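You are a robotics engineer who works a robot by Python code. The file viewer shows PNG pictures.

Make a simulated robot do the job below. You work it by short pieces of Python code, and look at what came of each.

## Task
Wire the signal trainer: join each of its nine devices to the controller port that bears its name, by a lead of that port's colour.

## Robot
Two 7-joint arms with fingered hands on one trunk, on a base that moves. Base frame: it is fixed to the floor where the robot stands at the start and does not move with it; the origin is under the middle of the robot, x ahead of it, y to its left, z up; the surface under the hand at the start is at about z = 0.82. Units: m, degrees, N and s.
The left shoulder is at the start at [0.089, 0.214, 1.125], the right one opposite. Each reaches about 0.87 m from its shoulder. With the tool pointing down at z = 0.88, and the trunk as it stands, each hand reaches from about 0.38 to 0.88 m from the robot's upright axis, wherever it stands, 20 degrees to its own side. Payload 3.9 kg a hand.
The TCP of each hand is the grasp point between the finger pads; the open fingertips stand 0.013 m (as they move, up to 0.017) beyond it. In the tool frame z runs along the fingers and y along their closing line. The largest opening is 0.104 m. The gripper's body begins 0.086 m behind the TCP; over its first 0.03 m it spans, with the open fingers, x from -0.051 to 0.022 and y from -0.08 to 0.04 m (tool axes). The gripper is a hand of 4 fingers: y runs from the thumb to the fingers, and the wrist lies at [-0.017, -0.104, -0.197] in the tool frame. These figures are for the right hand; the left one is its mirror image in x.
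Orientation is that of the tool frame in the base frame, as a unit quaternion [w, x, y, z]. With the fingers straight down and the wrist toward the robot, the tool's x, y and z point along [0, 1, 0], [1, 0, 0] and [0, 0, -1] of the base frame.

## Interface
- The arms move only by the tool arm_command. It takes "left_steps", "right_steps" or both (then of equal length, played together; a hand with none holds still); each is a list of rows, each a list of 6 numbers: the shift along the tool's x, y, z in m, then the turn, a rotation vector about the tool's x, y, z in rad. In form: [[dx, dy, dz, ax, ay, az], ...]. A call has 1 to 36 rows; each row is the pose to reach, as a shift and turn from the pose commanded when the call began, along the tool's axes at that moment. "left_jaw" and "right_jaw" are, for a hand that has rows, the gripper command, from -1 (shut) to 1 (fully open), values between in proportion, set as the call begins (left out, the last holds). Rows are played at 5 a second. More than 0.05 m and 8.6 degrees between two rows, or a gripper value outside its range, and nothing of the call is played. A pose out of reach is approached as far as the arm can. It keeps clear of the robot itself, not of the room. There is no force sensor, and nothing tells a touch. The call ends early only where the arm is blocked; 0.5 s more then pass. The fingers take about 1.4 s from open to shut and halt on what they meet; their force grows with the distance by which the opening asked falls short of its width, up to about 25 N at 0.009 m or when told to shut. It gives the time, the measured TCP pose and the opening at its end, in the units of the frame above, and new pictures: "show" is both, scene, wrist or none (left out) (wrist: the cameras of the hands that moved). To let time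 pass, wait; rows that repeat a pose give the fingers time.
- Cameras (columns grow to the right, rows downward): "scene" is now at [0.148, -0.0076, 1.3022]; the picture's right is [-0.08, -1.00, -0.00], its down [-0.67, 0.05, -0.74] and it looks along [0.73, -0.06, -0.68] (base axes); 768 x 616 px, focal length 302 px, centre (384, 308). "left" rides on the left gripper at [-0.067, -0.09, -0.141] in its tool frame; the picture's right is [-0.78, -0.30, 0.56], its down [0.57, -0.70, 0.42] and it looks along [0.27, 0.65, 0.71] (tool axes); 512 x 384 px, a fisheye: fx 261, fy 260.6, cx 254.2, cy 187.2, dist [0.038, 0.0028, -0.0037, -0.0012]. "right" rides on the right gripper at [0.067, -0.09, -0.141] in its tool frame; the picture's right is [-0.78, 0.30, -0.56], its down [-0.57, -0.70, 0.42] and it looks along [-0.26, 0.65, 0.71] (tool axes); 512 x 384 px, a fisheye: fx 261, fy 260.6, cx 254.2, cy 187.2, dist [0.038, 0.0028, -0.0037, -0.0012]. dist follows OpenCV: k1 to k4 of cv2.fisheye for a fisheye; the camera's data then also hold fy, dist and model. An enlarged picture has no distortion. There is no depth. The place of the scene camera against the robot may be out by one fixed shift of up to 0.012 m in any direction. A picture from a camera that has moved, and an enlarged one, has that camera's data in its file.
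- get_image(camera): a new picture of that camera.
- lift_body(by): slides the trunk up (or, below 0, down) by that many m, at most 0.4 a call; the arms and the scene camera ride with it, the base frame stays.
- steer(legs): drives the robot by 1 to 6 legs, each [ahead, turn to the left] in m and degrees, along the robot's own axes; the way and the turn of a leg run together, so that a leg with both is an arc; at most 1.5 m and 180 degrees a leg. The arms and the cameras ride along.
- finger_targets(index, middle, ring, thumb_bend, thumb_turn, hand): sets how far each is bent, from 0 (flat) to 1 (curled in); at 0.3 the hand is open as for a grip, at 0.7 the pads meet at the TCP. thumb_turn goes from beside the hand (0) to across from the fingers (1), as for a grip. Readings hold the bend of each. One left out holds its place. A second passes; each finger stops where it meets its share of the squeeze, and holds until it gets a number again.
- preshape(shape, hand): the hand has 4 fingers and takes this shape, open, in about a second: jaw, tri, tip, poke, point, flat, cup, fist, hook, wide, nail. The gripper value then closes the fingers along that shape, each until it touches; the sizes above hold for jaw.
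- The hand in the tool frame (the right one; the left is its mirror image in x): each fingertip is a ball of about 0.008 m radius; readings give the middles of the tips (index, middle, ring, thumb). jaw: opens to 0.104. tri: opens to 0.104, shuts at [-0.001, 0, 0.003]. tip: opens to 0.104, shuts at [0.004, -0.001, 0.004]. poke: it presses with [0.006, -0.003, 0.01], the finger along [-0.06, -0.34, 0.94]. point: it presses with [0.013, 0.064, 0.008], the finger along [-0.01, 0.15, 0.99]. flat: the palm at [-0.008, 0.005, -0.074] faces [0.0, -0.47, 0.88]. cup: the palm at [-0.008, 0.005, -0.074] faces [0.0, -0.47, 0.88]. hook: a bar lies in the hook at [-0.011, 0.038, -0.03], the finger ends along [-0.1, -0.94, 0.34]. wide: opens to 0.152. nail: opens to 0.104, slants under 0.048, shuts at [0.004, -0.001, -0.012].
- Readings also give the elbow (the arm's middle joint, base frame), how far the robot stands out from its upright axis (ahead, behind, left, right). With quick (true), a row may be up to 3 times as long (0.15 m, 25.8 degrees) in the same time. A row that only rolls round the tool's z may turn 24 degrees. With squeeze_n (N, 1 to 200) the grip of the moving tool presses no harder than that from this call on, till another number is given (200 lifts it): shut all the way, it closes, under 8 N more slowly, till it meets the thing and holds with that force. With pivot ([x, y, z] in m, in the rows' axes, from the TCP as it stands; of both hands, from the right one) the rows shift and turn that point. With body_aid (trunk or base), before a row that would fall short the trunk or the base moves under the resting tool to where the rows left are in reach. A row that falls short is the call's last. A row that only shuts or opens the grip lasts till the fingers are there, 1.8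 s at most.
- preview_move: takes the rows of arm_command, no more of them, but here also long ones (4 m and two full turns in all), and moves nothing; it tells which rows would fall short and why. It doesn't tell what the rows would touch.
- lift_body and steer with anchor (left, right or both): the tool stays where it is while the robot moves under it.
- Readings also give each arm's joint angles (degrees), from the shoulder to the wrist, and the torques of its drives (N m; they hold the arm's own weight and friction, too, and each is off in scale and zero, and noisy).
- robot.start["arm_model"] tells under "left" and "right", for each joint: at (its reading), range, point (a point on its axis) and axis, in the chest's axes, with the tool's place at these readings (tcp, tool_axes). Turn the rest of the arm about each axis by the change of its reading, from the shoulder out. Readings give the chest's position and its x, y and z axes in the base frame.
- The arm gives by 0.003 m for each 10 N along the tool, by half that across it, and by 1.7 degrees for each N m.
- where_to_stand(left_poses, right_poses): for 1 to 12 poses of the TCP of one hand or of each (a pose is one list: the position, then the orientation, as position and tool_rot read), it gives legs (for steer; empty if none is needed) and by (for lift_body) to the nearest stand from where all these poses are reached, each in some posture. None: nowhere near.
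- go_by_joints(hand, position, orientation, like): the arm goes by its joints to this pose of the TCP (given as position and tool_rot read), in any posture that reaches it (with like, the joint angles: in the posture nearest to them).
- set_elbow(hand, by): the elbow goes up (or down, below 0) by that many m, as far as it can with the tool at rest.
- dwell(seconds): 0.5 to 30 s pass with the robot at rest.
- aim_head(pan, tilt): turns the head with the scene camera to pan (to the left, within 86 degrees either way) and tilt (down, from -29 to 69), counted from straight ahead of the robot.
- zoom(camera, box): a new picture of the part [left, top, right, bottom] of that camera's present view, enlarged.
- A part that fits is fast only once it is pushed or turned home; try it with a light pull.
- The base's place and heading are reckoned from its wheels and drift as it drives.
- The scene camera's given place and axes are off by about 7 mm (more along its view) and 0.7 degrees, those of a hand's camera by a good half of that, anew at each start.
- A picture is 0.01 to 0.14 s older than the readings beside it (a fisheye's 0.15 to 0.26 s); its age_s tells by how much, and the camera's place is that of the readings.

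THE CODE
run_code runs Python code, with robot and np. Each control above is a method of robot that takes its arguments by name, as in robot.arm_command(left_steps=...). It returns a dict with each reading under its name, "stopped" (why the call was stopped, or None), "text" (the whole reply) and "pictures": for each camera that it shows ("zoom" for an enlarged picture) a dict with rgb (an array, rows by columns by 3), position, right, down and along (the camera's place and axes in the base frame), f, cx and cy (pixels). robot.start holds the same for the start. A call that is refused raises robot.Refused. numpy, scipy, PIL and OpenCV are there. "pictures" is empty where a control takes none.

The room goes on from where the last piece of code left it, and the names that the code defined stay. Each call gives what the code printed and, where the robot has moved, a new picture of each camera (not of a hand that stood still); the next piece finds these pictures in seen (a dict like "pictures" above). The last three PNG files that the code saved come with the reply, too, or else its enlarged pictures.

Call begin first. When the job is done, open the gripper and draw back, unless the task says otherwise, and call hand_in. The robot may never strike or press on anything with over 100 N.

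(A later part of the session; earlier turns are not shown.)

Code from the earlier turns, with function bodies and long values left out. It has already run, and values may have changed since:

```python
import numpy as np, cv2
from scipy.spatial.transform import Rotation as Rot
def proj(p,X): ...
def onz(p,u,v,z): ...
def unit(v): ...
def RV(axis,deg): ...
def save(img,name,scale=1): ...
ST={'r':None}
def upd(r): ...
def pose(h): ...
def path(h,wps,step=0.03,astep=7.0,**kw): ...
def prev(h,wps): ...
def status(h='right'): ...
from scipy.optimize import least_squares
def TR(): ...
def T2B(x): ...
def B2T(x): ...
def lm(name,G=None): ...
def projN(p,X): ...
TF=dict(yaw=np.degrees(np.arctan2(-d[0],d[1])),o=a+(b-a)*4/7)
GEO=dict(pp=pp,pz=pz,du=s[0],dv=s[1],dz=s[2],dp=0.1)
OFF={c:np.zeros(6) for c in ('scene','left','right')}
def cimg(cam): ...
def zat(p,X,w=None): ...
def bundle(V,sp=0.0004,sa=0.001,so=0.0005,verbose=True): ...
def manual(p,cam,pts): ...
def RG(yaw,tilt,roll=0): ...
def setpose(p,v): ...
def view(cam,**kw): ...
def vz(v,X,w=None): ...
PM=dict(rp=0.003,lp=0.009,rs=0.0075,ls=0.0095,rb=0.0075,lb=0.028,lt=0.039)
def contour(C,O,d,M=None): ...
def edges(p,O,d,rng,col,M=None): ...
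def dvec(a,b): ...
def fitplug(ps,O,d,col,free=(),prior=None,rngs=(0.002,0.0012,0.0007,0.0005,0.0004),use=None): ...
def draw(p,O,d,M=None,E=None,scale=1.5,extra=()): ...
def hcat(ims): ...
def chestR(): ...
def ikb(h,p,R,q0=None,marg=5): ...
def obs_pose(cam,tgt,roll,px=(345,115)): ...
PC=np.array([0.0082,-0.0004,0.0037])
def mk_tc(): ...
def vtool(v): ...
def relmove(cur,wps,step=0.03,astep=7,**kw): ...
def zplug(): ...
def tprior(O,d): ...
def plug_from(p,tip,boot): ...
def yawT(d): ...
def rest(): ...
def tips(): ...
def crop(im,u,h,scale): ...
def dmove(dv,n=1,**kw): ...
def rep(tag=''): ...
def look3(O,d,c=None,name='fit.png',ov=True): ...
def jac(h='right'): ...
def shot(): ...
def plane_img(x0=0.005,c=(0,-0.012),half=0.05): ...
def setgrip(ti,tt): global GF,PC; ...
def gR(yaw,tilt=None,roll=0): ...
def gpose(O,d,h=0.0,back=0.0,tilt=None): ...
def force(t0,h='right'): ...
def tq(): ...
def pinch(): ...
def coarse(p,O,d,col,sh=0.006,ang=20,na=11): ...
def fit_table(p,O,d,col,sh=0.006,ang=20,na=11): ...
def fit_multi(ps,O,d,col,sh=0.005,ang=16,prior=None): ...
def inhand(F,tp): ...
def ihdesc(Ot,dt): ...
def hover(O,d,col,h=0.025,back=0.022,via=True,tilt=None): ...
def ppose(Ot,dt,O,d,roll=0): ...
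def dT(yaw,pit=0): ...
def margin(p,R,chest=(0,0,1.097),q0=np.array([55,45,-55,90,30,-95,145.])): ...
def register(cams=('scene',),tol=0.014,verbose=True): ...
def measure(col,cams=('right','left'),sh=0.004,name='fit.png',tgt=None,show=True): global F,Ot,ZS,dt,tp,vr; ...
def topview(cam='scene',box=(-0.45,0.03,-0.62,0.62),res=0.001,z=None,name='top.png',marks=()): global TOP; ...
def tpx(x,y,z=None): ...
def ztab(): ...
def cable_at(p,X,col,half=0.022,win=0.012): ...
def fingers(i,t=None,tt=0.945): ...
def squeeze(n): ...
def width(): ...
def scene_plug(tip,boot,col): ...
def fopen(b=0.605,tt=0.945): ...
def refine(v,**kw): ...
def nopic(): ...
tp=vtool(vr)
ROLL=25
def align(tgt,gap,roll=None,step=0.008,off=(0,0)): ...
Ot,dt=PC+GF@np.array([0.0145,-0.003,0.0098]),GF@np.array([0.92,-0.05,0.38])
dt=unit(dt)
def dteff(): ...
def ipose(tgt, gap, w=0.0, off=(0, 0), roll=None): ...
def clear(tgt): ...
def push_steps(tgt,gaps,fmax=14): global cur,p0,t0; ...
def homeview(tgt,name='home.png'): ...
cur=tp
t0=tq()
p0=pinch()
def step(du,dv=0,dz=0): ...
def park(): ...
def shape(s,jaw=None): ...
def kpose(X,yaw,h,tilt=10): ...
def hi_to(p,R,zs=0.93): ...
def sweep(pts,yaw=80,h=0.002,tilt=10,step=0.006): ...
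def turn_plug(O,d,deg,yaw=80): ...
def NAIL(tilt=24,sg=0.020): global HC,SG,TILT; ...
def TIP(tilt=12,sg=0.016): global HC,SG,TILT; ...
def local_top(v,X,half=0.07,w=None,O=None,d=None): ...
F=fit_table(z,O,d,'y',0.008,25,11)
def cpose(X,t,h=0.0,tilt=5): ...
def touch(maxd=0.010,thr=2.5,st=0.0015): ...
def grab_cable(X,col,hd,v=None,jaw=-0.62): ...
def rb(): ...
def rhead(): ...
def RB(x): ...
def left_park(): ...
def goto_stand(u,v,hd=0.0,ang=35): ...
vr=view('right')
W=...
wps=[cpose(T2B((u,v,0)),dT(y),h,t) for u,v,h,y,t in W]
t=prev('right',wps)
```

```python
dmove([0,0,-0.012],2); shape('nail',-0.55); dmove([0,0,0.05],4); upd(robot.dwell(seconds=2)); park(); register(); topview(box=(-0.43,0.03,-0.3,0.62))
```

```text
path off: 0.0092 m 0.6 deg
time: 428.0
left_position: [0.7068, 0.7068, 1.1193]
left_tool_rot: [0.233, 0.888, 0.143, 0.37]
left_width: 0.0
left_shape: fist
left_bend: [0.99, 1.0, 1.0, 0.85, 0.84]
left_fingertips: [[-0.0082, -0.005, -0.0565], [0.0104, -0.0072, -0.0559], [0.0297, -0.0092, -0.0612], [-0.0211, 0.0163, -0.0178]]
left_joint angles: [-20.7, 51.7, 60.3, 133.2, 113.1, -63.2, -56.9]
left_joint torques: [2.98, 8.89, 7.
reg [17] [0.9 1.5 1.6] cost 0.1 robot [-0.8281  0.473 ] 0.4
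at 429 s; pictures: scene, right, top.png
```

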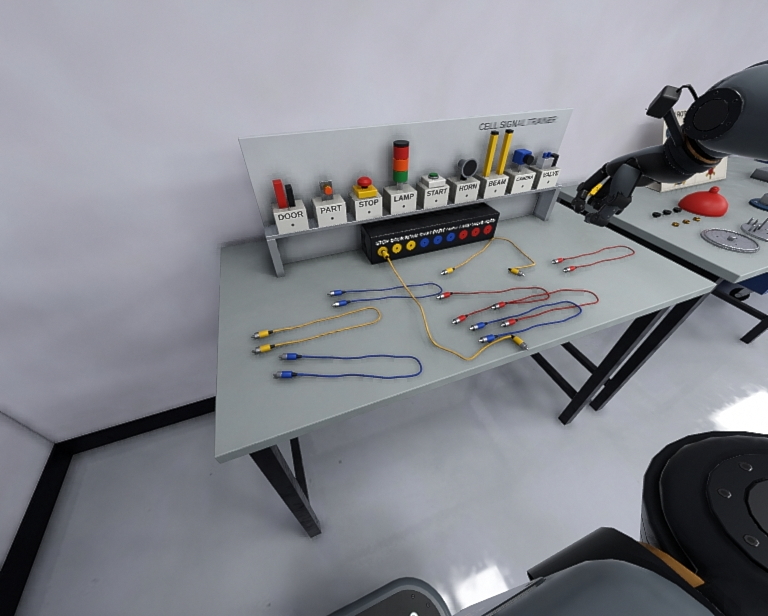

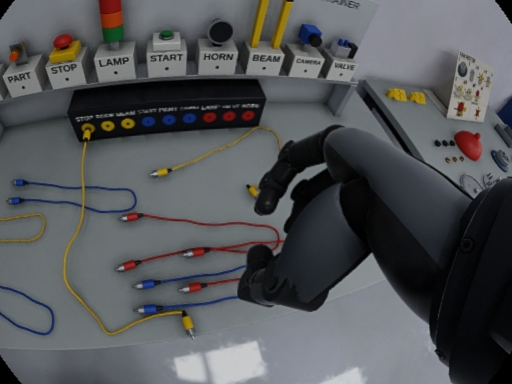

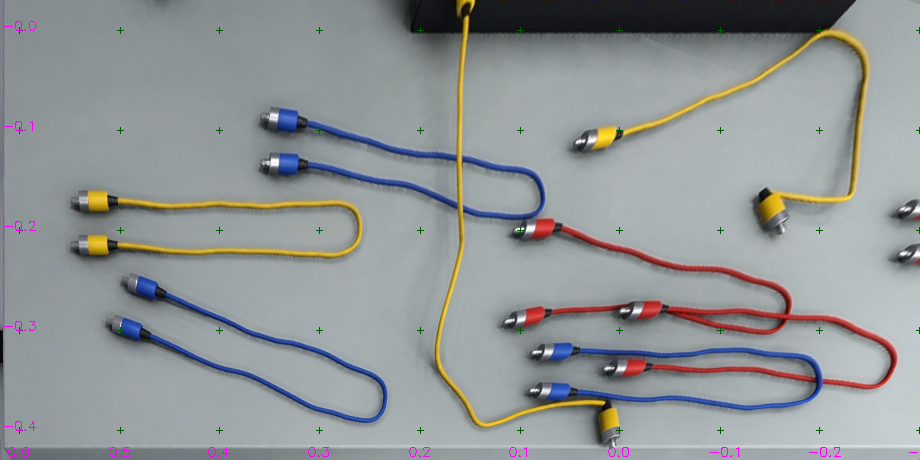

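```python
lib13=r'''
def mono(col,sh=0.004):
    global Ot,dt,vr,tp,F
    vr=refine(dict(cam='right',obs={},pic=(p:=cimg('right')),raw=p['raw'],tool=pose('right'))); tp=vtool(vr); O=tp[0]+tp[1]@Ot; d=tp[1]@dt; z=vz(vr,O-d*0.005)
    F=fit_multi([z],O,d,col,sh=sh,prior=hprior(tp)); ok=F['inl']>=38 and F['s'][0]>40
    print('inhand',ihdesc(*inhand(F,tp)),F['inl'],F['n'],F['s'],'w',width(),'' if ok else 'BAD')
    if ok: Ot,dt=inhand(F,tp)
    return ok,draw(z,F['O'],F['d'],scale=1)
def hprior(tp,up=-0.0042,su=0.002):
    def pr(O,d):
        Ot_,dt_=tp[1].T@(O-tp[0]),tp[1].T@d; g=GF.T@dt_; off=GF.T@(Ot_+dt_*((PC-Ot_)@dt_)-PC)
        return [(off@np.array([g[2],0,-g[0]])-up)/su]
    return pr
def jaw(j,n=None,rows=1):
    kw={} if n is None else dict(squeeze_n=n)
    return upd(robot.arm_command(right_steps=[[0]*6]*rows,right_jaw=j,**kw))
def pick(O,d,col,tilt=24,sg=0.020,op=-0.56,lift=True,zs=0.93,tip=False):
    global Ot,dt
    (TIP if tip else NAIL)(tilt,sg)
    t=prev('right',[gpose(O,d,0.10,0.015),gpose(O,d,0.0,0.0)])
    if not t.startswith('every'): print(t[:300]); raise RuntimeError('reach')
    hi_to(*gpose(O,d,0.07,0.015),zs=zs); shape('tip' if tip else 'nail',op)
    vr_,O,d,z=hover(O,d,col,h=0.028,back=0.017,via=False); a=draw(z,O,d,scale=1)
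    relmove(vtool(vr_),[gpose(O,d,0.014,0.0),gpose(O,d,0.004)],step=0.01); rest()
    f=touch(thr=2.2,st=0.0013); pz=pinch(); print('touch',pz,f.round(1),'above axis %.1f'%((pz[2]-zplug())*1000))
    jaw(-1,6,2); p,R=pose('right'); Ot,dt=inhand(dict(O=O,d=d),(p,R)); Ot=Ot+GF@np.array([0,-0.002,0]); print('shut',width())
    if lift:
        dmove([0,0,0.016],2)
        if not tip: jaw(-1,25)
    rest(); ok,b=mono(col); save(hcat([a,b]),'pick.png'); return ok
def chk(O,d,vs,**kw):
    save(local_top(vs,O,O=O,d=d,**kw),'chk.png')
'''
open('lib13.py','w').write(lib13); exec(lib13)
vs=view('scene'); a=onz(vs['pic'],527,349,zplug()); b=onz(vs['pic'],513,336,zplug()); d=unit(a-b); O=(a+b)/2+d*0.015; z=vz(vs,O); F=fit_table(z,O,d,'y',0.008,25,11); O,d=F['O'],F['d']; print(B2T(O),yawT(d),F['inl'],F['n'])
NAIL(8,0.018); zs_=vz(vs,T2B(lm('p:STOP')))
save(hcat([crop(draw(z,O,d,scale=1),proj(z,O),200,1),local_top(vs,O,O=O,d=d),crop(draw(zs_,T2B(lm('p:STOP')),dT(0),scale=2),proj(zs_,T2B(lm('p:STOP'))),200,2)]),'s.png')
print(prev('right',[gpose(O,d,0.10,0.015),gpose(O,d,0.0,0.0)])[:200])
```

```text
[-0.411   0.0118  0.8259] (-170.7, -0.2) 74 84
every row is in reach
right fingertips at the last pose, as now bent (base frame): [[0.479, -0.104, 0.827], [0.494, -0.132, 0.859], [0.511, -0.143, 0.864], [0.472, -0.144, 0.828]]
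at 429 s; pictures: scene, s.png
```

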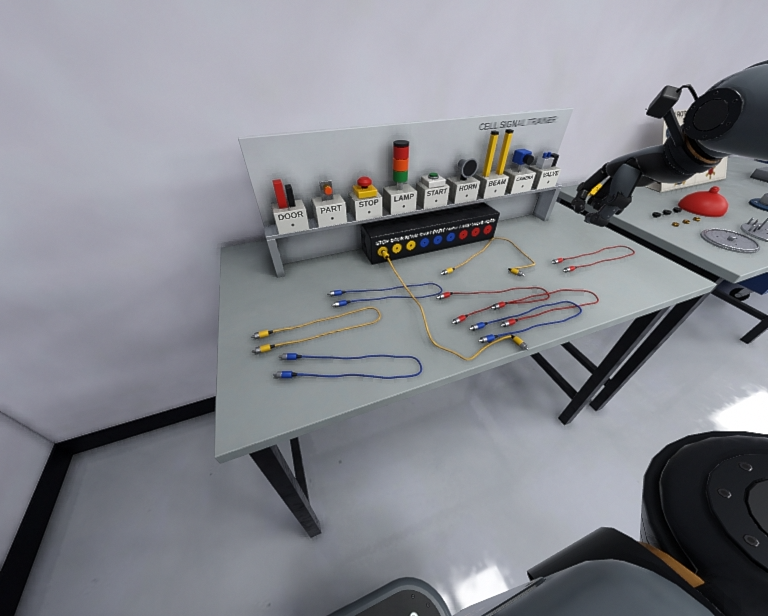

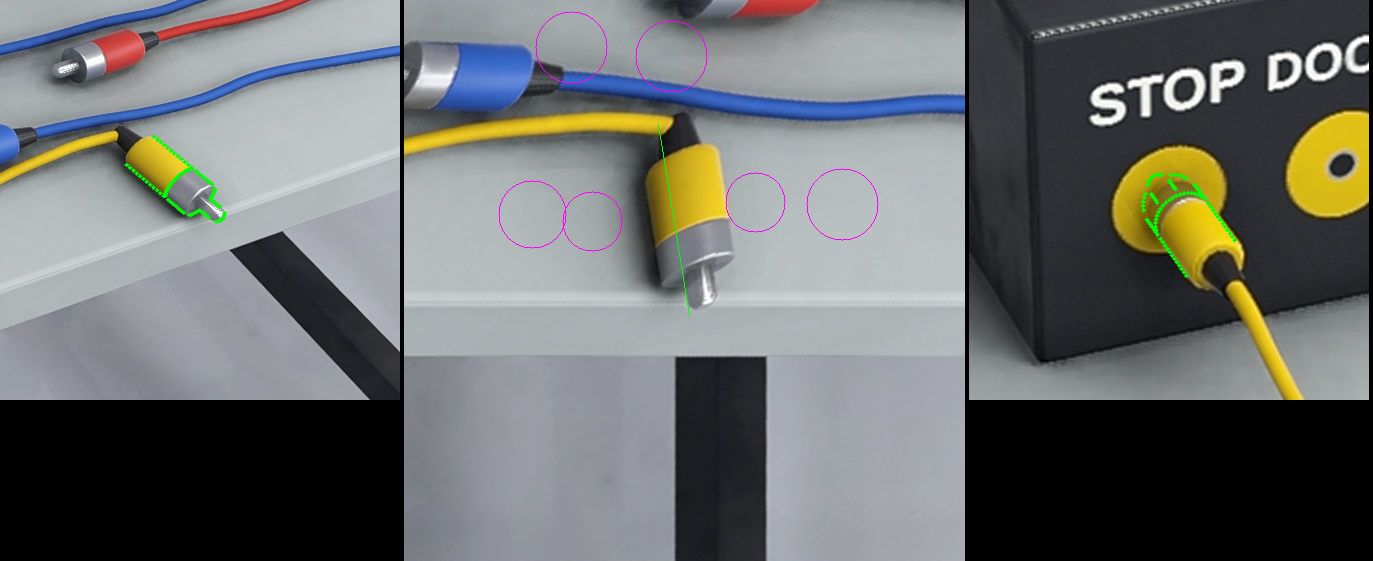

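```python
ok=pick(O,d,'y',tilt=12,sg=0.020); status()
```

```text
hover e [-0.2 -0.1  0.2 -0.1 -1.1 -0.3] 1 plug [-0.4095  0.0132  0.8264] (-171.1, -0.2) 73 77 91 moved [1.9 1.  0.5]
touch [-0.3899  0.014   0.8277] [ 0.3 -0.4 -3. ] above axis 1.8
shut 29.5
inhand tilt 13.1 yaw -7.6 s 20.9 lat -2.7 up -2.8 65 72 [81] w 24.8 
right p [0.4796, -0.1234, 0.83] q [-0.101, 0.192, 0.976, -0.006] w 0.0073 J [73.9, 94.7, -95.3, 84.8, 143.2, -76.4, -90.4] elbow [0.2199, -0.079, 1.1818] chest [0.1812, 0.44, 1.112]
at 442 s; pictures: scene, right, pick.png
```

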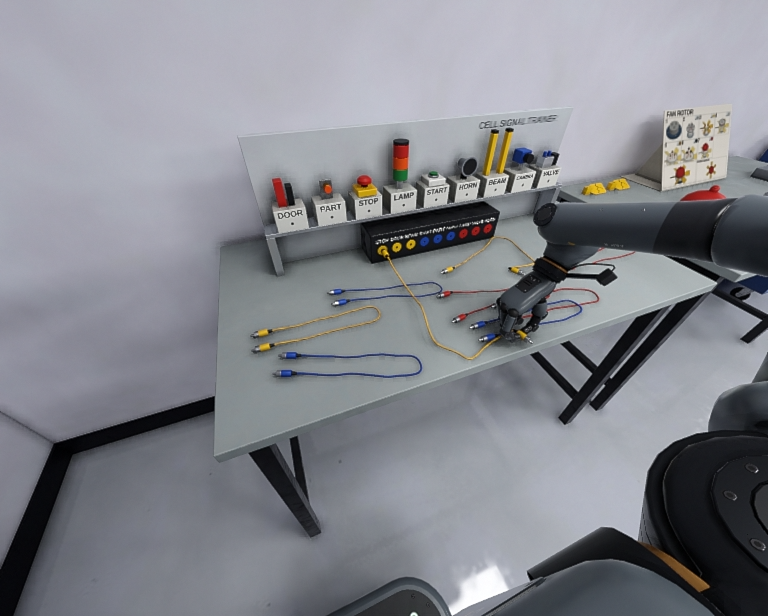

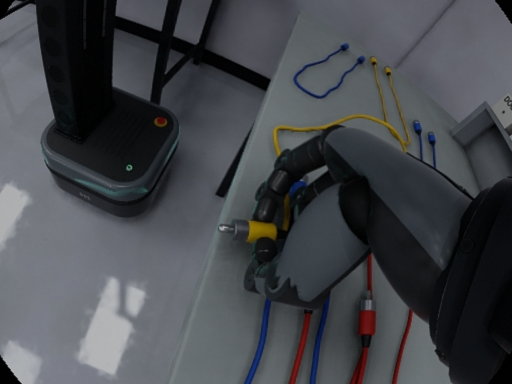

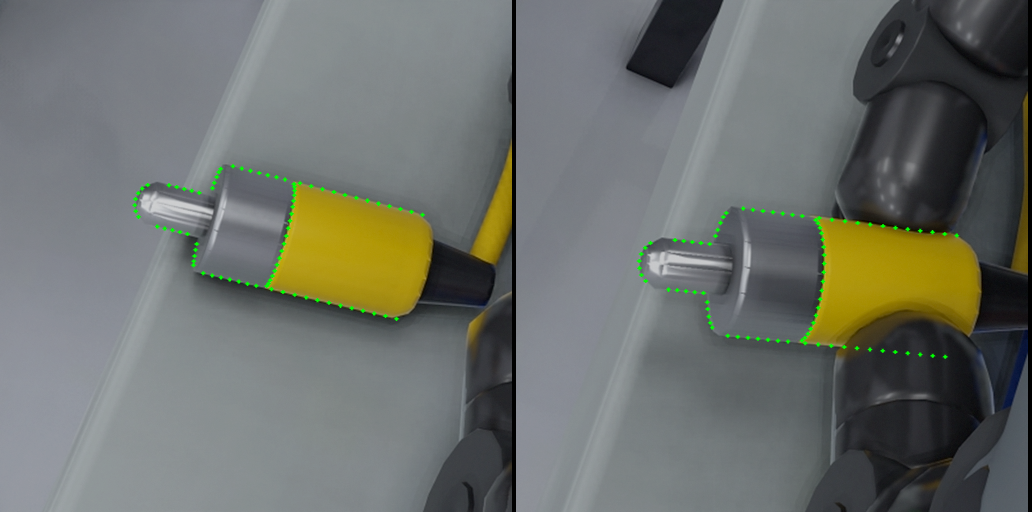

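```python
def setdown(O,d,tilt=None):
    O=np.array(O); O[2]=zplug()+0.005; r=path('right',[ppose(Ot,dt,O,d)],step=0.008,astep=4); rest()
    if r.get('bad'): raise RuntimeError('path')
    f=touch(thr=1.8,st=0.0013); print('setdown',pinch(),f.round(1))
def retilt(col,tilt=24,sg=None):
    global Ot,dt
    jaw(-0.70); dmove([0,0,0.002]); p,R=pose('right'); O=p+R@Ot; d=R@dt; d[2]=0; d=unit(d); O[2]=zplug(); NAIL(tilt,sg or -(PC-Ot)@dt)
    path('right',[gpose(O,d,0.003)],step=0.004,astep=3); rest(); f=touch(thr=2.2,st=0.0013); pz=pinch(); print('touch',f.round(1),'above axis %.1f'%((pz[2]-zplug())*1000))
    jaw(-1,6,2); Ot,dt=inhand(dict(O=O,d=d),pose('right')); Ot=Ot+GF@np.array([0,-0.002,0]); dmove([0,0,0.016],2); jaw(-1,25); rest(); ok,b=mono(col); save(b,'pick.png'); return ok
setdown(T2B((-0.418,-0.012,0)),dT(186)); retilt('y',24)
```

```text
setdown [-0.3992 -0.0067  0.831 ] [ 1.  0. -2.]
touch [-0.1  1.5 -2.6] above axis 4.1
inhand tilt 25.4 yaw -5.0 s 20.1 lat -1.9 up -2.8 64 72 [81] w 25.0
at 454 s; pictures: scene, right, pick.png
```

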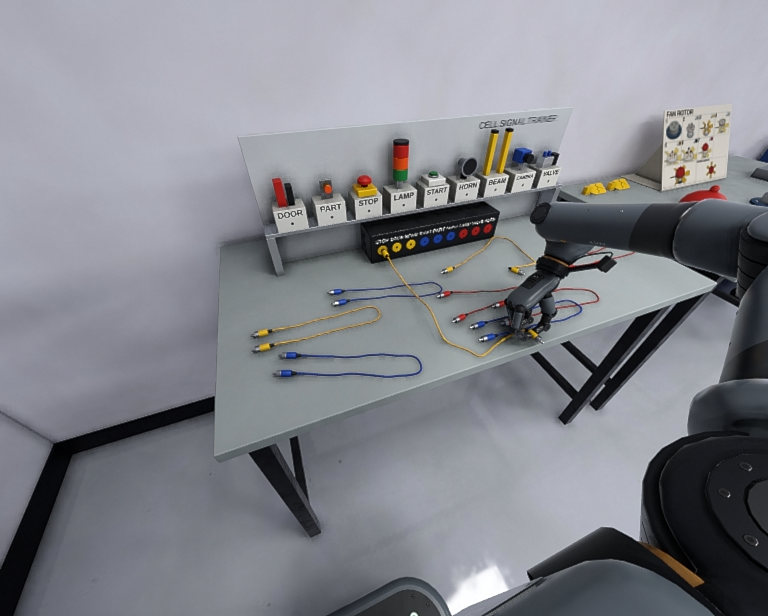

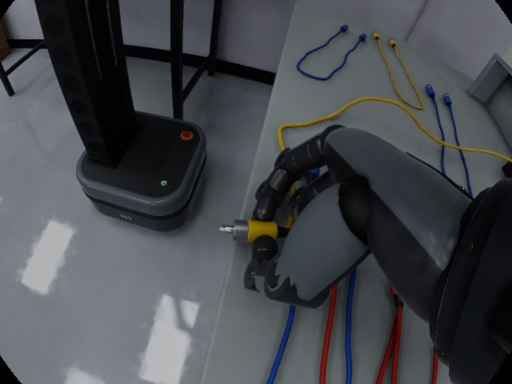

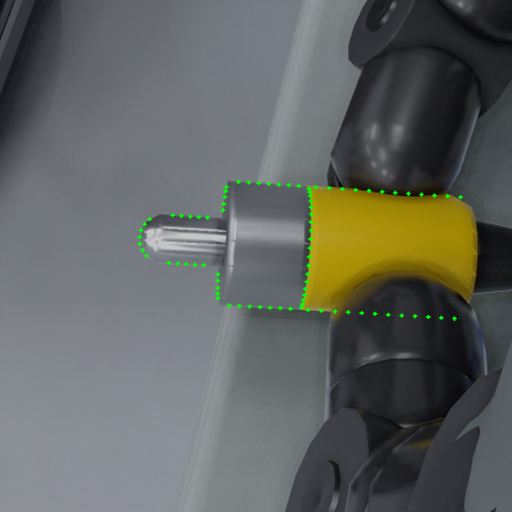

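```python
PM.update(rs=0.00694,rb=0.00694)
def marg_at(poses,u,v,cz=None):
    c=T2B((u,v,0)); C=TR(); cz=cz or ST['r']['chest position'][2]; out=[]; q=np.array([55,45,-55,90,45,-90,145.])
    for p,R in poses:
        m,q=margin(C.T@(p-c),C.T@R,chest=(0,0,cz),q0=q); out.append((int(m),int(q[3])))
    return out
def stands(tgt,us=(-0.66,-0.69,-0.72,-0.75),v=None):
    v=rb()[1] if v is None else v; poses=[ipose(tgt,0.04),ipose(tgt,-0.02,1)]
    for u in us: print(tgt,u,round(v,2),marg_at(poses,u,v))
stands('d:STOP'); stands('p:DOOR'); stands('p:PART'); stands('d:PART',v=0.6); stands('d:DOOR',v=0.62,us=(-0.69,-0.72,-0.75))
wps=[ppose(Ot,dt,T2B((-0.38,0.02,0.95)),dT(180)),ppose(Ot,dt,T2B((-0.27,0.16,1.10)),dT(110)),ppose(Ot,dt,T2B((-0.22,0.22,1.10)),dT(50),15)]
t=prev('right',wps); print(t[:200])
if t.startswith('every'): path('right',wps,step=0.02,astep=6); rest(); ok,b=mono('y'); status(); nopic()
```

```text
d:STOP -0.66 0.47 [(3, 105), (9, 89)]
d:STOP -0.69 0.47 [(5, 98), (13, 78)]
d:STOP -0.72 0.47 [(9, 88), (18, 66)]
d:STOP -0.75 0.47 [(13, 78), (25, 49)]
p:DOOR -0.66 0.47 [(9, 109), (12, 94)]
p:DOOR -0.69 0.47 [(11, 102), (16, 85)]
p:DOOR -0.72 0.47 [(14, 94), (20, 75)]
p:DOOR -0.75 0.47 [(17, 85), (25, 62)]
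p:PART -0.66 0.47 [(27, 98), (31, 82)]
p:PART -0.69 0.47 [(30, 90), (34, 72)]
p:PART -0.72 0.47 [(32, 81), (36, 59)]
p:PART -0.75 0.47 [(34, 71), (38, 40)]
d:PART -0.66 0.6 [(6, 105), (12, 88)]
d:PART -0.69 0.6 [(9, 97), (16, 78)]
d:PART -0.72 0.6 [(12, 88), (21, 65)]
d:PART -0.75 0.6 [(17, 77), (29, 48)]
d:DOOR -0.69 0.62 [(0, 97), (8, 78)]
d:DOOR -0.72 0.62 [(4, 88), (13, 66)]
d:DOOR -0.75 0.62 [(9, 78), (21, 49)]
every row is in reach
right fingertips at the last pose, as now bent (base frame): [[0.687, 0.008, 1.1], [0.656, -0.001, 1.138], [0.635, -0.003, 1.139], [0.674, 0.027, 1.107]]
inhand tilt 23.4 yaw -4.7 s 20.2 lat -1.4 up -3.7 67 70 [74] w 24.5 
right p [0.6803, 0.0205, 1.0899] q [-0.19, 0.967, 0.093, 0.145] w 0.0071 J [106.2, 89.1, -88.4, 113.5, 92.2, -81.0, 115.7] elbow [0.2522, -0.0552, 1.248] chest [0.1822, 0.4404, 1.1139]
at 461 s; pictures: scene, right
```

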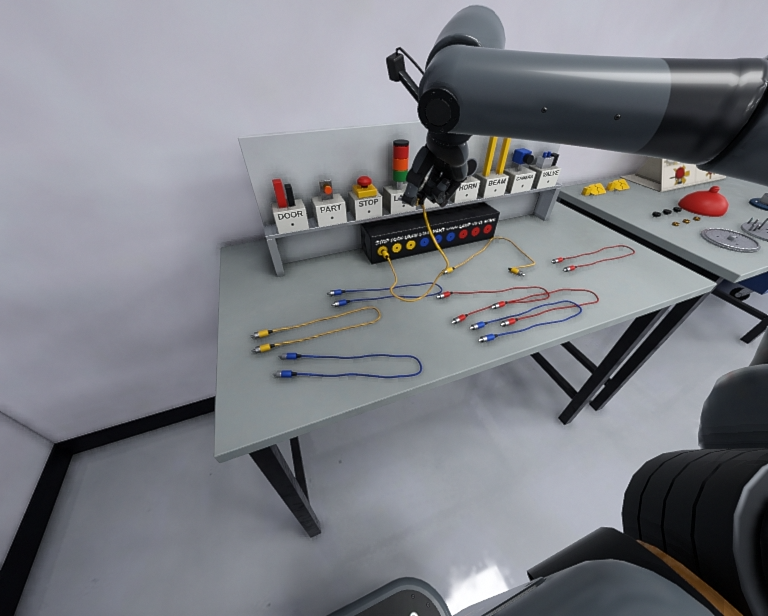

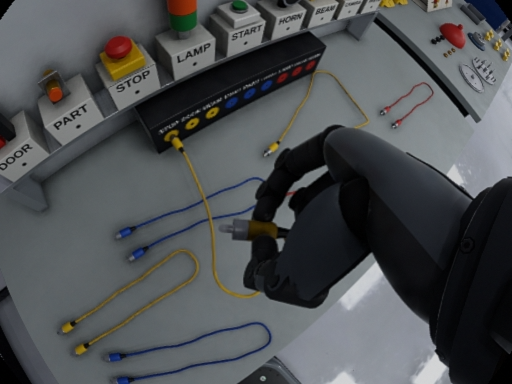

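```python
def drive_u(u,anchor=None):
    du=u-rb()[0]
    if abs(du)>0.008:
        upd(robot.steer(legs=[[float(du),0]],**({'anchor':anchor} if anchor else {}))); rest(); register(('scene',),tol=0.012)
def left_obs(tgt,off=(-0.23,0.40,0.15),roll=30):
    L=lm(tgt); p,R=obs_pose(T2B(L+np.array(off)),T2B(L+[-0.02,0,0]),roll); p0,R0=pose('left')
    wp=[(p,R)] if np.linalg.norm(p-p0)<0.12 else [(p+[0,0,0.05]-dT(0)*0.04,R),(p,R)]
    t=prev('left',wp)
    if not t.startswith('every'): print(t[:300]); return False
    path('left',wp,step=0.035,astep=8); return True
drive_u(-0.735)
wps=[ppose(Ot,dt,T2B((-0.10,0.22,1.03)),dT(25),ROLL),ipose('d:STOP',0.04)]
t=prev('right',wps); print(t[:100])
if t.startswith('every'):
    path('right',wps,step=0.015,astep=5); left_obs('d:STOP'); rest(); status(); status('left'); F=measure('y',tgt='d:STOP')
```

```text
reg [16] [0.3 0.2 0.1] cost 0.4 robot [-0.7402  0.4744] 0.7
every row is in reach
right fingertips at the last pose, as now bent (base frame): [[0.867, -0.053, 
right p [0.8717, -0.0384, 0.9537] q [-0.198, 0.901, -0.335, 0.191] w 0.0076 J [95.8, 61.8, -95.3, 82.7, 93.7, -80.7, 158.3] elbow [0.4715, -0.0401, 1.2092] chest [0.2717, 0.415, 1.1152]
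left p [0.95, 0.2644, 1.069] q [0.236, 0.946, 0.067, 0.214] w 0.0 J [60.7, 53.0, -41.5, 101.0, 77.5, -39.2, -20.0] elbow [0.6771, 0.7162, 1.0741] chest [0.2717, 0.415, 1.1152]
mono tilt 22.6 yaw -2.9 s 20.3 lat -0.9 up -5.0 | all tilt 22.6 yaw -2.6 s 20.5 lat -1.5 up -3.8 90 126 lm [(3, np.float64(0.07)), (7, np.float64(0.15))] sd [0.02 0.03 0.07 2.58 3.48]
 tip-hole mm [-41.26  -1.24  -1.35] face [-50.65  -0.9   -1.35] dir (-2.1, -0.0)
at 471 s; pictures: scene, right, left, fit.png
```

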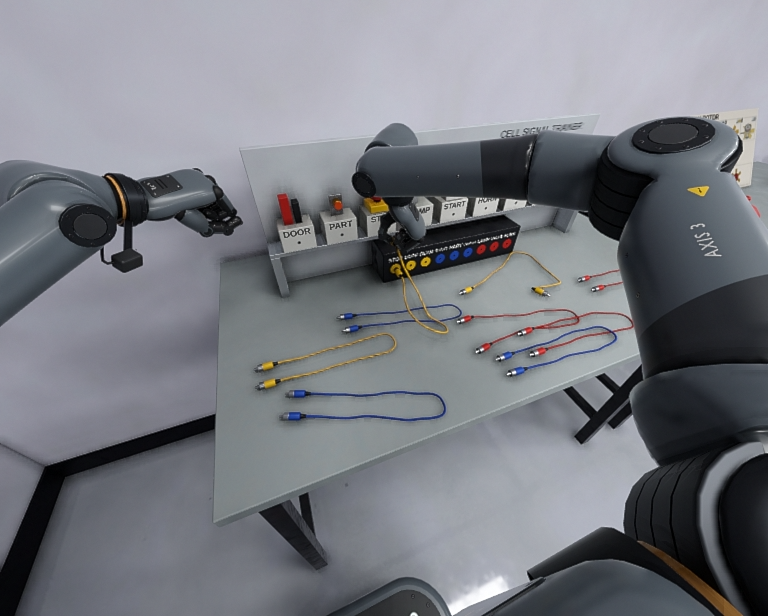

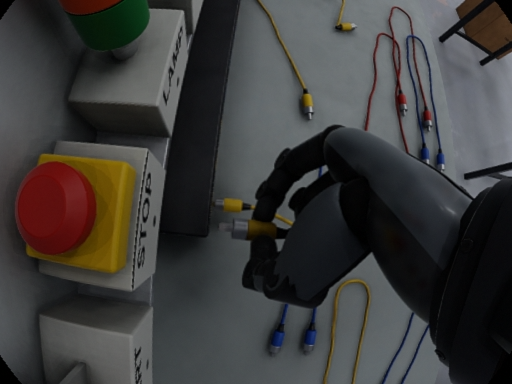

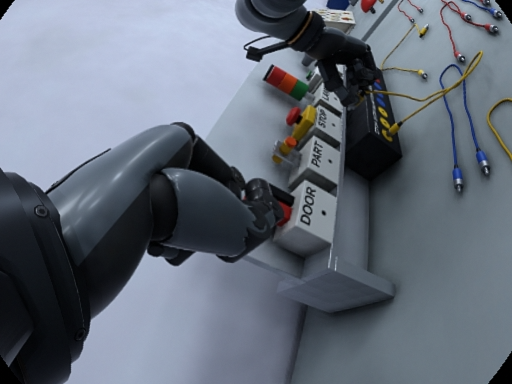

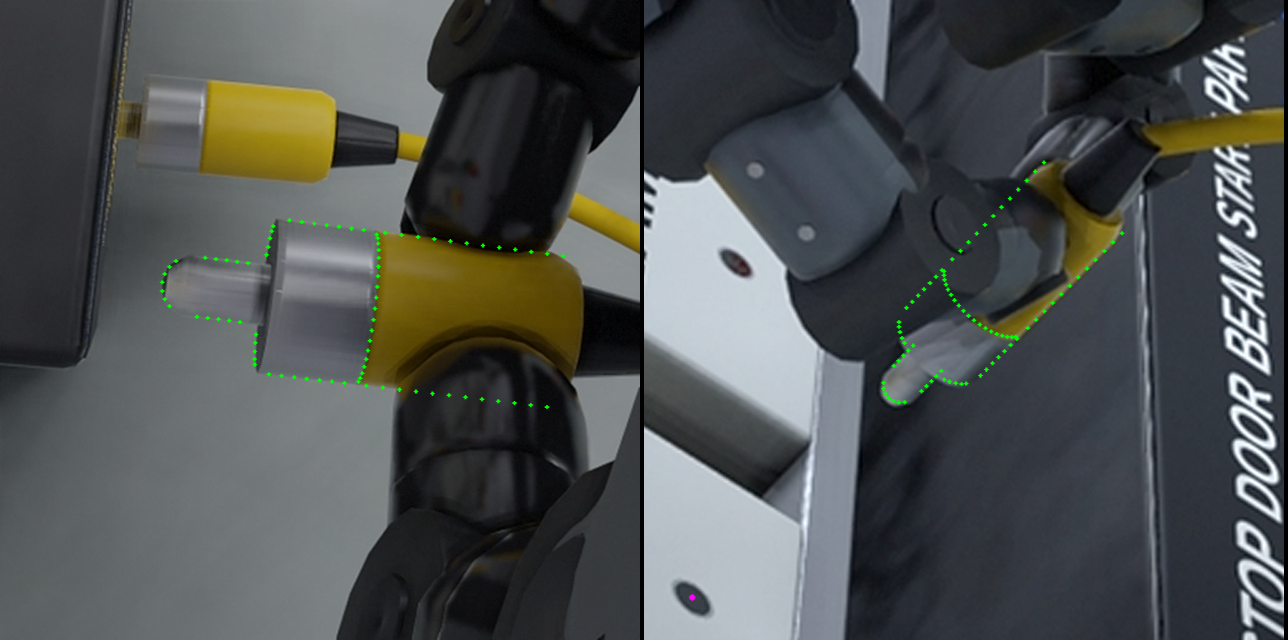

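```python
lib14=r'''
PLUGGED=['p:STOP']; OCC=dict(sph=[],skip=None)
def set_occ(tp,skip=None):
    S=[]
    if tp is not None:
        ti,tt=tips(); p,R=tp
        if ST['r']['right_shape']=='nail':
            for t,dv,hw in ((ti,np.array([0.001,0.015,-0.0047]),0.003),(tt,np.array([-0.001,-0.0227,-0.005]),0.005)):
                for k in (0,0.35,0.7): S.append((p+R@(t+dv*k),0.0083))
                for sx in (-1,0,1): S.append((p+R@(t+dv+[sx*hw,0,0]),0.0102))
                for k in (0.008,0.016,0.024): S.append((p+R@(t+dv+[0,0,-k]),0.010))
    for n in PLUGGED:
        if n!=skip:
            for s in (0.004,0.011,0.018,0.025): S.append((T2B(lm(n)-[s,0,0]),0.0079))
            S.append((T2B(lm(n)-[0.034,0,0]),0.0055))
    OCC['sph']=S
def visible(C,X):
    ok=np.ones(len(X),bool); D=X-C; L=np.linalg.norm(D,axis=1); D=D/L[:,None]
    for c,r in OCC['sph']:
        t=D@(c-C); dist=np.linalg.norm(c-C-D*t[:,None],axis=1); ok&=~((dist<r)&(t<L+0.001))
    Ct=B2T(C); Xt=(X-TF['o'])@TR(); pz=GEO['pz']
    for u0,z0,z1,vv in ((0.0,pz-0.04,pz+0.033,0.21),(0.035,pz+0.085,pz+0.142,0.45)):
        for k in np.linspace(0,0.45,10):
            Y=Xt+(Ct-Xt)*k; ok&=~((Y[:,0]>u0-0.0007)&(Y[:,2]>z0)&(Y[:,2]<z1)&(np.abs(Y[:,1])<vv))
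    return ok
edges0=edges
def edges(p,O,d,rng,col,M=None):
    U,N,w,tag=edges0(p,O,d,rng,col,M)
    if OCC['sph']: w=w*visible(p['position'],contour(p['position'],O,d,M)[0])
    return U,N,w,tag
def joint(vr,zr,zl,O,d,col,tpr,rngs=(0.0015,0.001,0.0006,0.0004)):
    P0,R0=vr['raw']; o=OFF['right']; P0=P0+R0@o[:3]; R0=R0@Rot.from_rotvec(o[3:]).as_matrix()
    X=np.array([T2B(lm(n)) for n in vr['obs']]).reshape(-1,3); D=np.array([q['dc'] for q in vr['obs'].values()]).reshape(-1,3)
    x=np.r_[O,np.arctan2(d[1],d[0]),np.arcsin(d[2]),vr['e'],0]
    def un(x):
        e=x[5:11]; v=dict(P=P0+R0@e[:3],R=R0@Rot.from_rotvec(e[3:]).as_matrix()); M=dict(PM); M['rs']*=1+x[11]; M['rb']*=1+x[11]; M['ls']*=1+x[11]; M['lp']*=1+x[11]; M['rp']*=1+x[11]
        return x[:3],dvec(x[3],x[4]),v,M
    zr['fl']=cv2.GaussianBlur(zr['rgb'].astype(np.float32),(0,0),0.8)
    for rng in rngs:
        O,d,v,M=un(x); Er=edges(setpose(zr,v),O,d,min(rng,0.0006),col,M); El=edges(zl,O,d,rng,col,M) if zl is not None else None
        def f(x):
            O,d,v,M=un(x); p=setpose(zr,v); r=[((projN(p,contour(p['position'],O,d,M)[0])-Er[0])*Er[1]).sum(1)*Er[2]/0.7]
            if El is not None: r.append(((projN(zl,contour(zl['position'],O,d,M)[0])-El[0])*El[1]).sum(1)*El[2]/max(0.5,rng*700))
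            c=(X-v['P'])@v['R']; c/=np.linalg.norm(c,axis=1)[:,None]
            return np.concatenate(r+[((c-D)/0.0004).ravel(),x[5:8]/0.0009,x[8:11]/0.002,[x[11]/0.004]])
        def loss(z):
            rho=np.array([np.log1p(z),1/(1+z),-1/(1+z)**2]); rho[:,-7:]=np.array([z[-7:],np.ones(7),np.zeros(7)]); return rho
        s=least_squares(f,x,loss=loss,x_scale=np.r_[[1e-3]*3,0.03,0.03,[1e-3]*6,0.005]); x=s.x
    O,d,v,M=un(x); n=len(Er[2]); inl=lambda r,w:(int((np.abs(r[w>0.5])<1.5).sum()),int((w>0.5).sum()))
    return dict(O=O,d=d,v=v,e=x[5:11],k=x[11],r=inl(s.fun[:n],Er[2]),l=inl(s.fun[n:2*n],El[2]) if El is not None else (0,0),sd=np.sqrt(np.abs(np.diag(np.linalg.pinv(s.jac.T@s.jac))))[:3])
def measure(col,tgt,left=True,name='fit.png',sh=0.003):
    global Ot,dt,vr,tp,F,ERR
    vr=view('right',maxz=4); tp=vtool(vr); O=tp[0]+tp[1]@Ot; d=tp[1]@dt; c=O-d*0.005; zr=vz(vr,c); zl=None
    if left: vl=view('left',maxz=5); zl=vz(vl,c)
    set_occ(tp,tgt); F0=fit_multi([zr],O,d,col,sh=sh,ang=10,prior=hprior(tp))
    if F0['inl']<30 or F0['s'][0]<35:
        print('LOST?',F0['inl'],F0['s']); save(draw(zr,None,None),name); OCC['sph']=[]; return False
    F=joint(vr,zr,zl,F0['O'],F0['d'],col,tp); OCC['sph']=[]; vr.update(F['v']); tp=vtool(vr); Ot,dt=inhand(F,tp); zr=setpose(zr,vr)
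    L=lm(tgt); ERR=(B2T(F['O']+F['d']*(PM['lp']-0.0015))-L)*1000+[1.5,0,0]
    print(ihdesc(Ot,dt),'| R',F['r'],'L',F['l'],'lm',len(vr['obs']),len(vl['obs']) if left else '-','e',(F['e'][:3]*1000).round(1),'k %.1f%%'%(F['k']*100),'| tip',ERR.round(2),'dir',yawT(F['d']))
    ex=[T2B(L)]
    if name: save(hcat([draw(zr,F['O'],F['d'],scale=1,extra=ex)]+([crop(draw(zl,F['O'],F['d'],scale=2.2,extra=ex),proj(zl,c+d*0.005),256,2.2)] if left else [])),name)
    return True
'''
open('lib14.py','w').write(lib14); exec(lib14)
measure('y','d:STOP',name='a.png'); clear('d:STOP')
relmove(tp,[ipose('d:STOP',0.003)],step=0.008,astep=3); rest(); measure('y','d:STOP',name='b.png')
```

```text
tilt 22.6 yaw -2.8 s 20.3 lat -1.1 up -4.6 | R (58, 71) L (42, 52) lm 1 7 e [ 0.4 -0.6 -0.8] k -0.1% | tip [-41.39  -0.19  -0.84] dir (-2.1, 0.0)
cam at home [0.0489 0.1994 1.1348] ik (array([ 90.5508,  48.822 , -86.9588,  59.169 ,  89.8642, -83.9821, 146.2412]), np.float64(4.7807651558368854e-06))
tilt 25.4 yaw -1.8 s 19.8 lat 0.5 up -8.4 | R (45, 62) L (7, 16) lm 0 11 e [ 0.2 -0.2 -0.3] k -0.1% | tip [-3.79  1.35 -5.63] dir (0.2, -3.0)
at 473 s; pictures: scene, right, a.png, b.png
```

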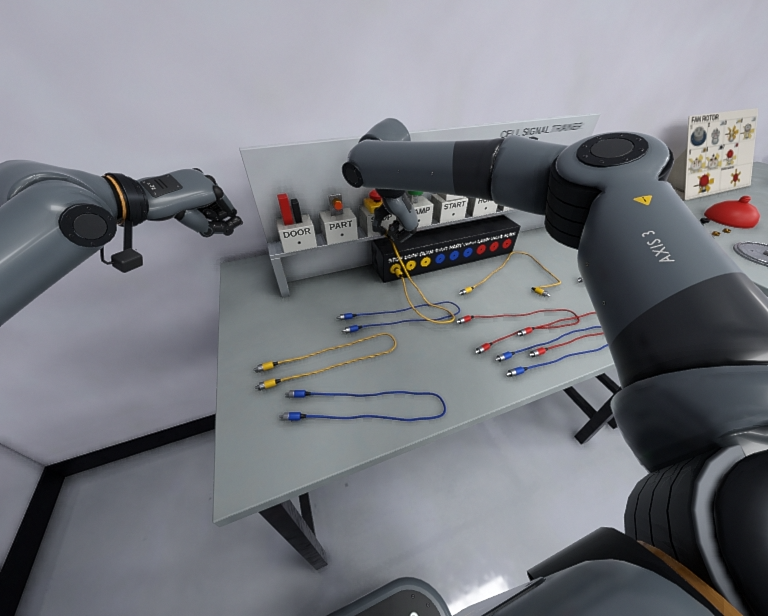

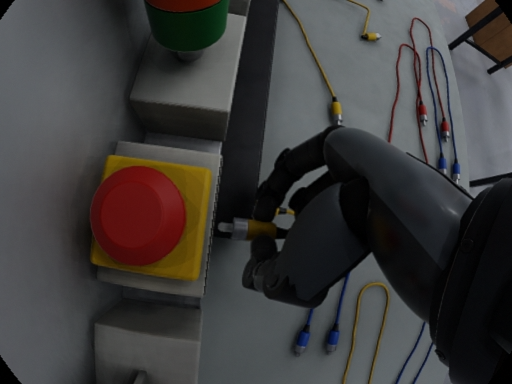

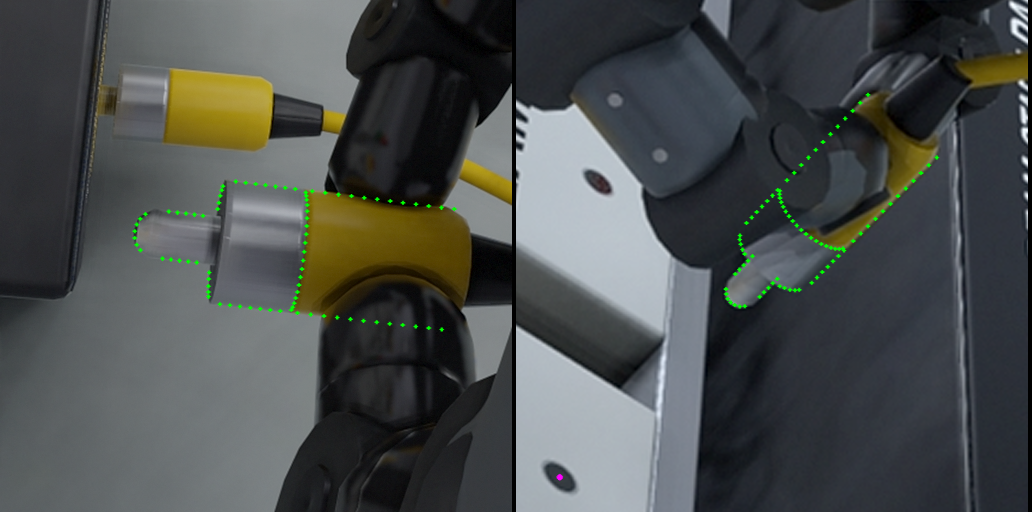

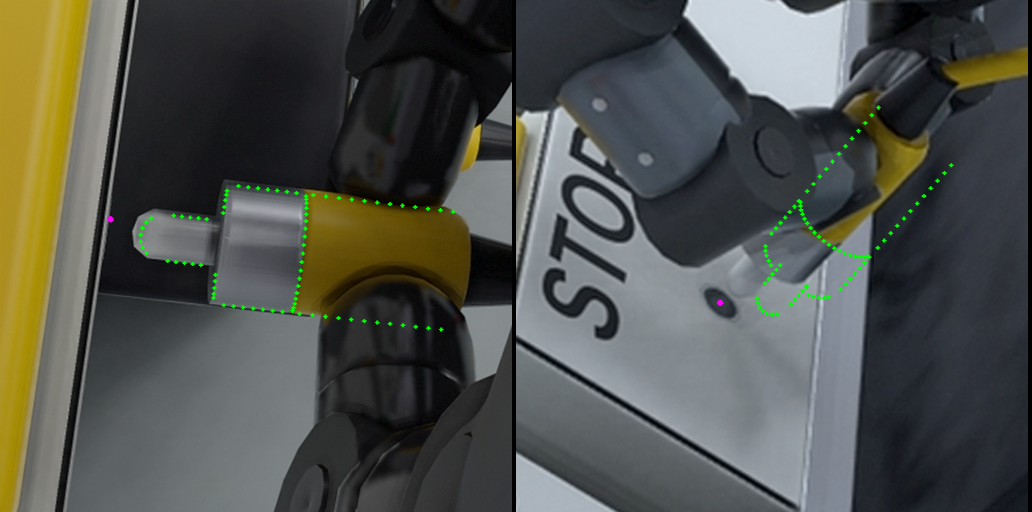

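```python
def ih_from(tilt,yaw,s,lat,up):
    t,y=np.radians([tilt,yaw]); g=np.array([np.cos(t)*np.cos(y),np.sin(y),np.sin(t)*np.cos(y)]); off=np.array([0,lat,0])/1000+np.array([g[2],0,-g[0]])*up/1000; off-=g*(off@g)
    return PC+GF@(off+g*s/1000),GF@g
def ih_vals(Ot,dt):
    g=GF.T@dt; s=(PC-Ot)@dt; off=GF.T@(Ot+dt*s-PC)
    return np.array([np.degrees(np.arctan2(g[2],g[0])),np.degrees(np.arcsin(g[1])),-s*1000,off[1]*1000,off@np.array([g[2],0,-g[0]])*1000])
src=open('lib14.py').read(); i=src.index('def joint')
src=src[i:].replace("def joint(vr,zr,zl,O,d,col,tpr,","def joint(vr,zr,zl,O,d,col,pri,").replace("x[8:11]/0.002,[x[11]/0.004]])","x[8:11]/0.002,[x[11]/0.004],(ih_vals(*inhand(dict(O=O,d=d),vtool(v)))-pri[0])/pri[1]])").replace("rho[:,-7:]=np.array([z[-7:],np.ones(7),np.zeros(7)])","rho[:,-12:]=np.array([z[-12:],np.ones(12),np.zeros(12)])")
src=src.replace("def measure(col,tgt,left=True,name='fit.png',sh=0.003):","def measure(col,tgt,left=True,name='fit.png',sh=0.003,near=False):")
src=src.replace("F0=fit_multi([zr],O,d,col,sh=sh,ang=10,prior=hprior(tp))","pri=(ih_vals(Ot,dt),np.array([0.7,3,0.5,1,0.12] if near else [5,8,3,3,1.0])); F0=fit_multi([zr],O,d,col,sh=sh,ang=10,prior=lambda O,d:(ih_vals(*inhand(dict(O=O,d=d),tp))-pri[0])/pri[1]*2)")
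src=src.replace("F0['d'],col,tp); OCC","F0['d'],col,pri); OCC").replace("maxz=4","maxz=5")
open('lib15.py','w').write(src); exec(src)
Ot,dt=ih_from(22.6,-2.8,20.3,-1.1,-4.6); print(ihdesc(Ot,dt))
measure('y','d:STOP',name='b.png',near=True)
```

```text
tilt 22.6 yaw -2.8 s 20.3 lat -1.1 up -4.6
tilt 22.6 yaw -3.1 s 20.4 lat -1.1 up -4.6 | R (52, 73) L (40, 49) lm 0 11 e [ 0.6 -0.4 -0.3] k 0.3% | tip [-3.09  0.89 -0.01] dir (0.1, 0.1)
at 473 s; pictures: b.png
```

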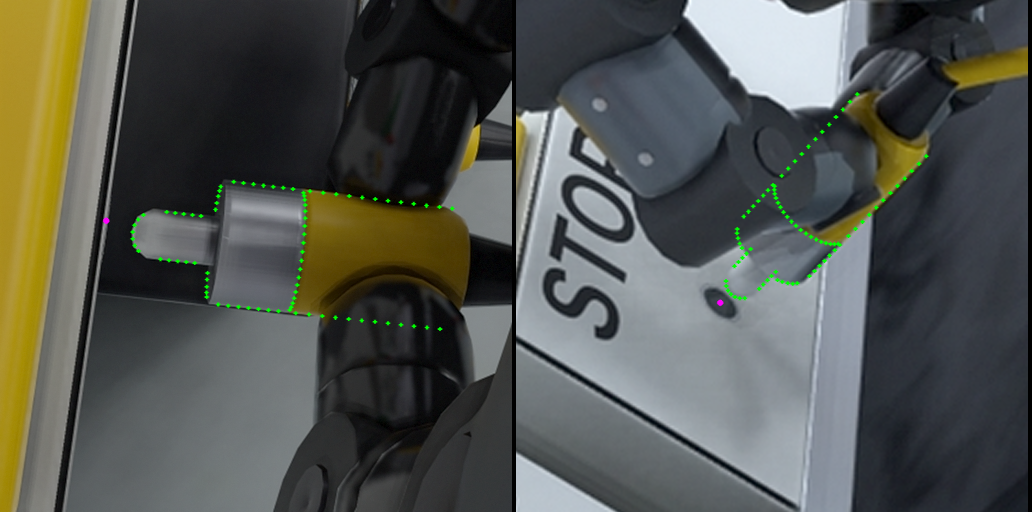

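```python
lib16=r'''
def push(tgt,dv=0.0,ff=0.0012,fh=11.0):
    global cur,t0,p0
    cur=tp; rest(); t0=tq(); p0=pinch(); log=[]; home=False
    for g in [0.5,-1.5,-3.5,-5.5,-7.5,-9.5,-11.5,-13.5,-15.5,-17,-18.3,-19.6,-20.9,-22]:
        w=float(np.clip(-g/6,0,1)); nx=ipose(tgt,g/1000,w,off=(dv+ff*float(np.clip((-g-2.5)/6,0,1)),0)); r=relmove(cur,[nx],step=0.004); cur=nx
        f=TR().T@force(t0); m=(pinch()-p0)*1000; log.append('%.1f:%.1f(%.0f,%.0f,%.0f)'%(g,f[0],*m))
        if r['stopped']: break
        if f[0]>fh and g>-13: print('EARLY FORCE'); break
        if f[0]>fh: home=True; break
    print(' '.join(log)); print('F',f.round(1),'home' if home else 'NOT SURE'); return home,f
def release(tgt,f):
    dmove(-dT(0)*min(0.006,max(0,f[0])*0.00045),2); print('eased',(TR().T@force(t0)).round(1))
    jaw(-0.56); up=RV(dT(0),ROLL)@np.array([0,0,1.]); dmove(up*0.02-dT(0)*0.008,4); dmove(up*0.015-dT(0)*0.045,4); rest()
def verify(tgt,col,left=True,name='home.png'):
    vr=view('right',maxz=5); O=T2B(lm(tgt)); d=dT(0); c=O-d*0.015; Z=[vz(vr,c)]
    if left: Z.append(vz(view('left',maxz=5),c))
    set_occ(vtool(vr),tgt); c0=coarse(Z[0],O,d,col,0.005,6,5); O1=O+d*((c0['O']-O)@d)
    Fv=fitplug(Z,O1,d,col,use=('bd','ring','sl'),rngs=(0.001,0.0006,0.0004),prior=lambda O_,d_:list((B2T(O_)-lm(tgt))[1:]/0.0003)); OCC['sph']=[]
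    print('VERIFY',tgt,((B2T(Fv['O'])-lm(tgt))*1000).round(2),yawT(Fv['d']),Fv['inl'],Fv['n'])
    if tgt not in PLUGGED: PLUGGED.append(tgt)
    save(hcat([draw(Z[0],O,d,scale=1)]+[crop(draw(z,O,d,scale=2.2),proj(z,c),256,2.2) for z in Z[1:]]),name)
'''
open('lib16.py','w').write(lib16); exec(lib16)
home,f=push('d:STOP',dv=0.0004)
if home: release('d:STOP',f); verify('d:STOP','y')
else: homeview('d:STOP')
```

```text
0.5:-0.3(4,1,-0) -1.5:2.4(4,0,-0) -3.5:2.3(5,1,-1) -5.5:1.7(7,0,-1) -7.5:4.8(8,-1,0) -9.5:6.7(9,-2,1) -11.5:8.2(10,-1,1) -13.5:9.7(11,-0,1) -15.5:6.9(15,1,-1) -17.0:10.7(15,2,0) -18.3:12.7(15,2,0)
F [12.7  0.1  1.5] home
eased [3.9 1.  1.5]
VERIFY d:STOP [ 0.25  0.01 -0.37] (0.6, 0.7) 109 113
at 485 s; pictures: scene, right, home.png
```

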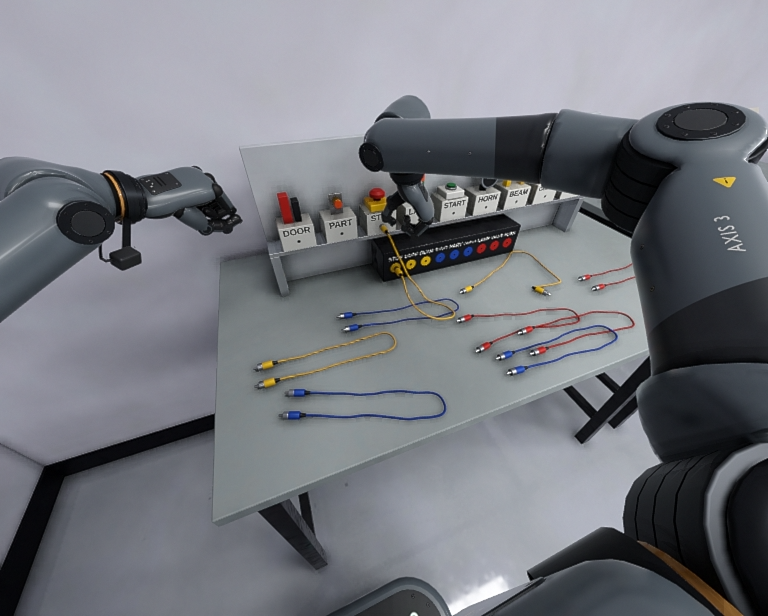

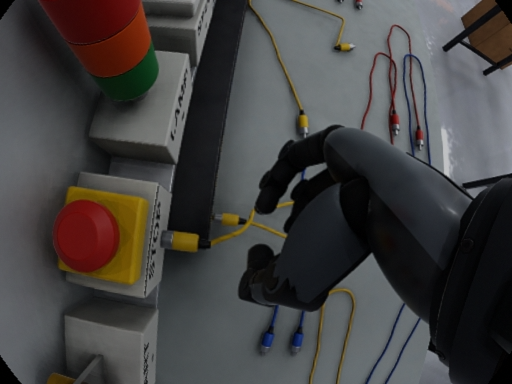

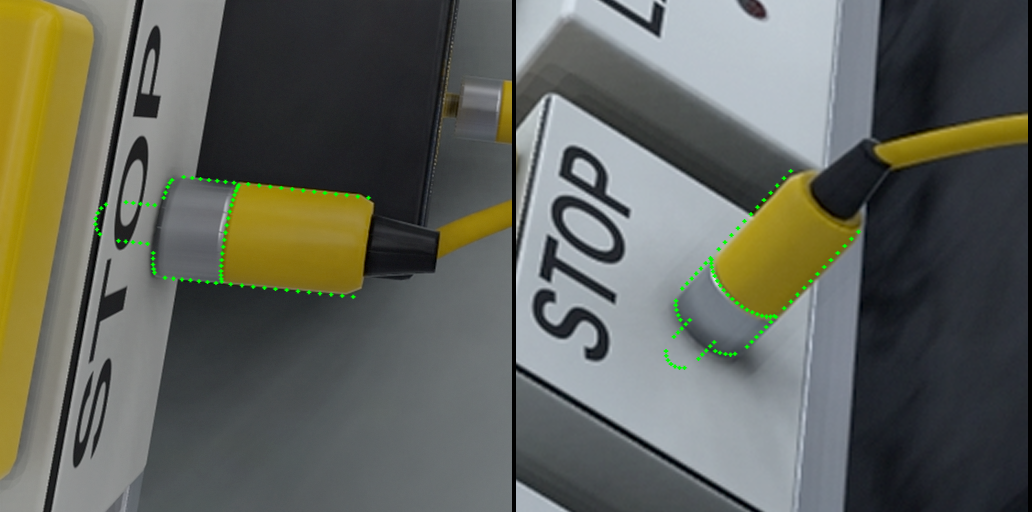

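```python
park(); topview(box=(-0.43,0.06,-0.3,0.62))
vs=view('scene'); vl=view('left'); save(hcat([vz(vs,T2B((-0.08,0.17,0.87)),170)['rgb'],vz(vl,T2B((-0.1,0.15,0.87)),190)['rgb']]),'s.png')
```

```text
at 488 s; pictures: scene, right, top.png, s.png
```

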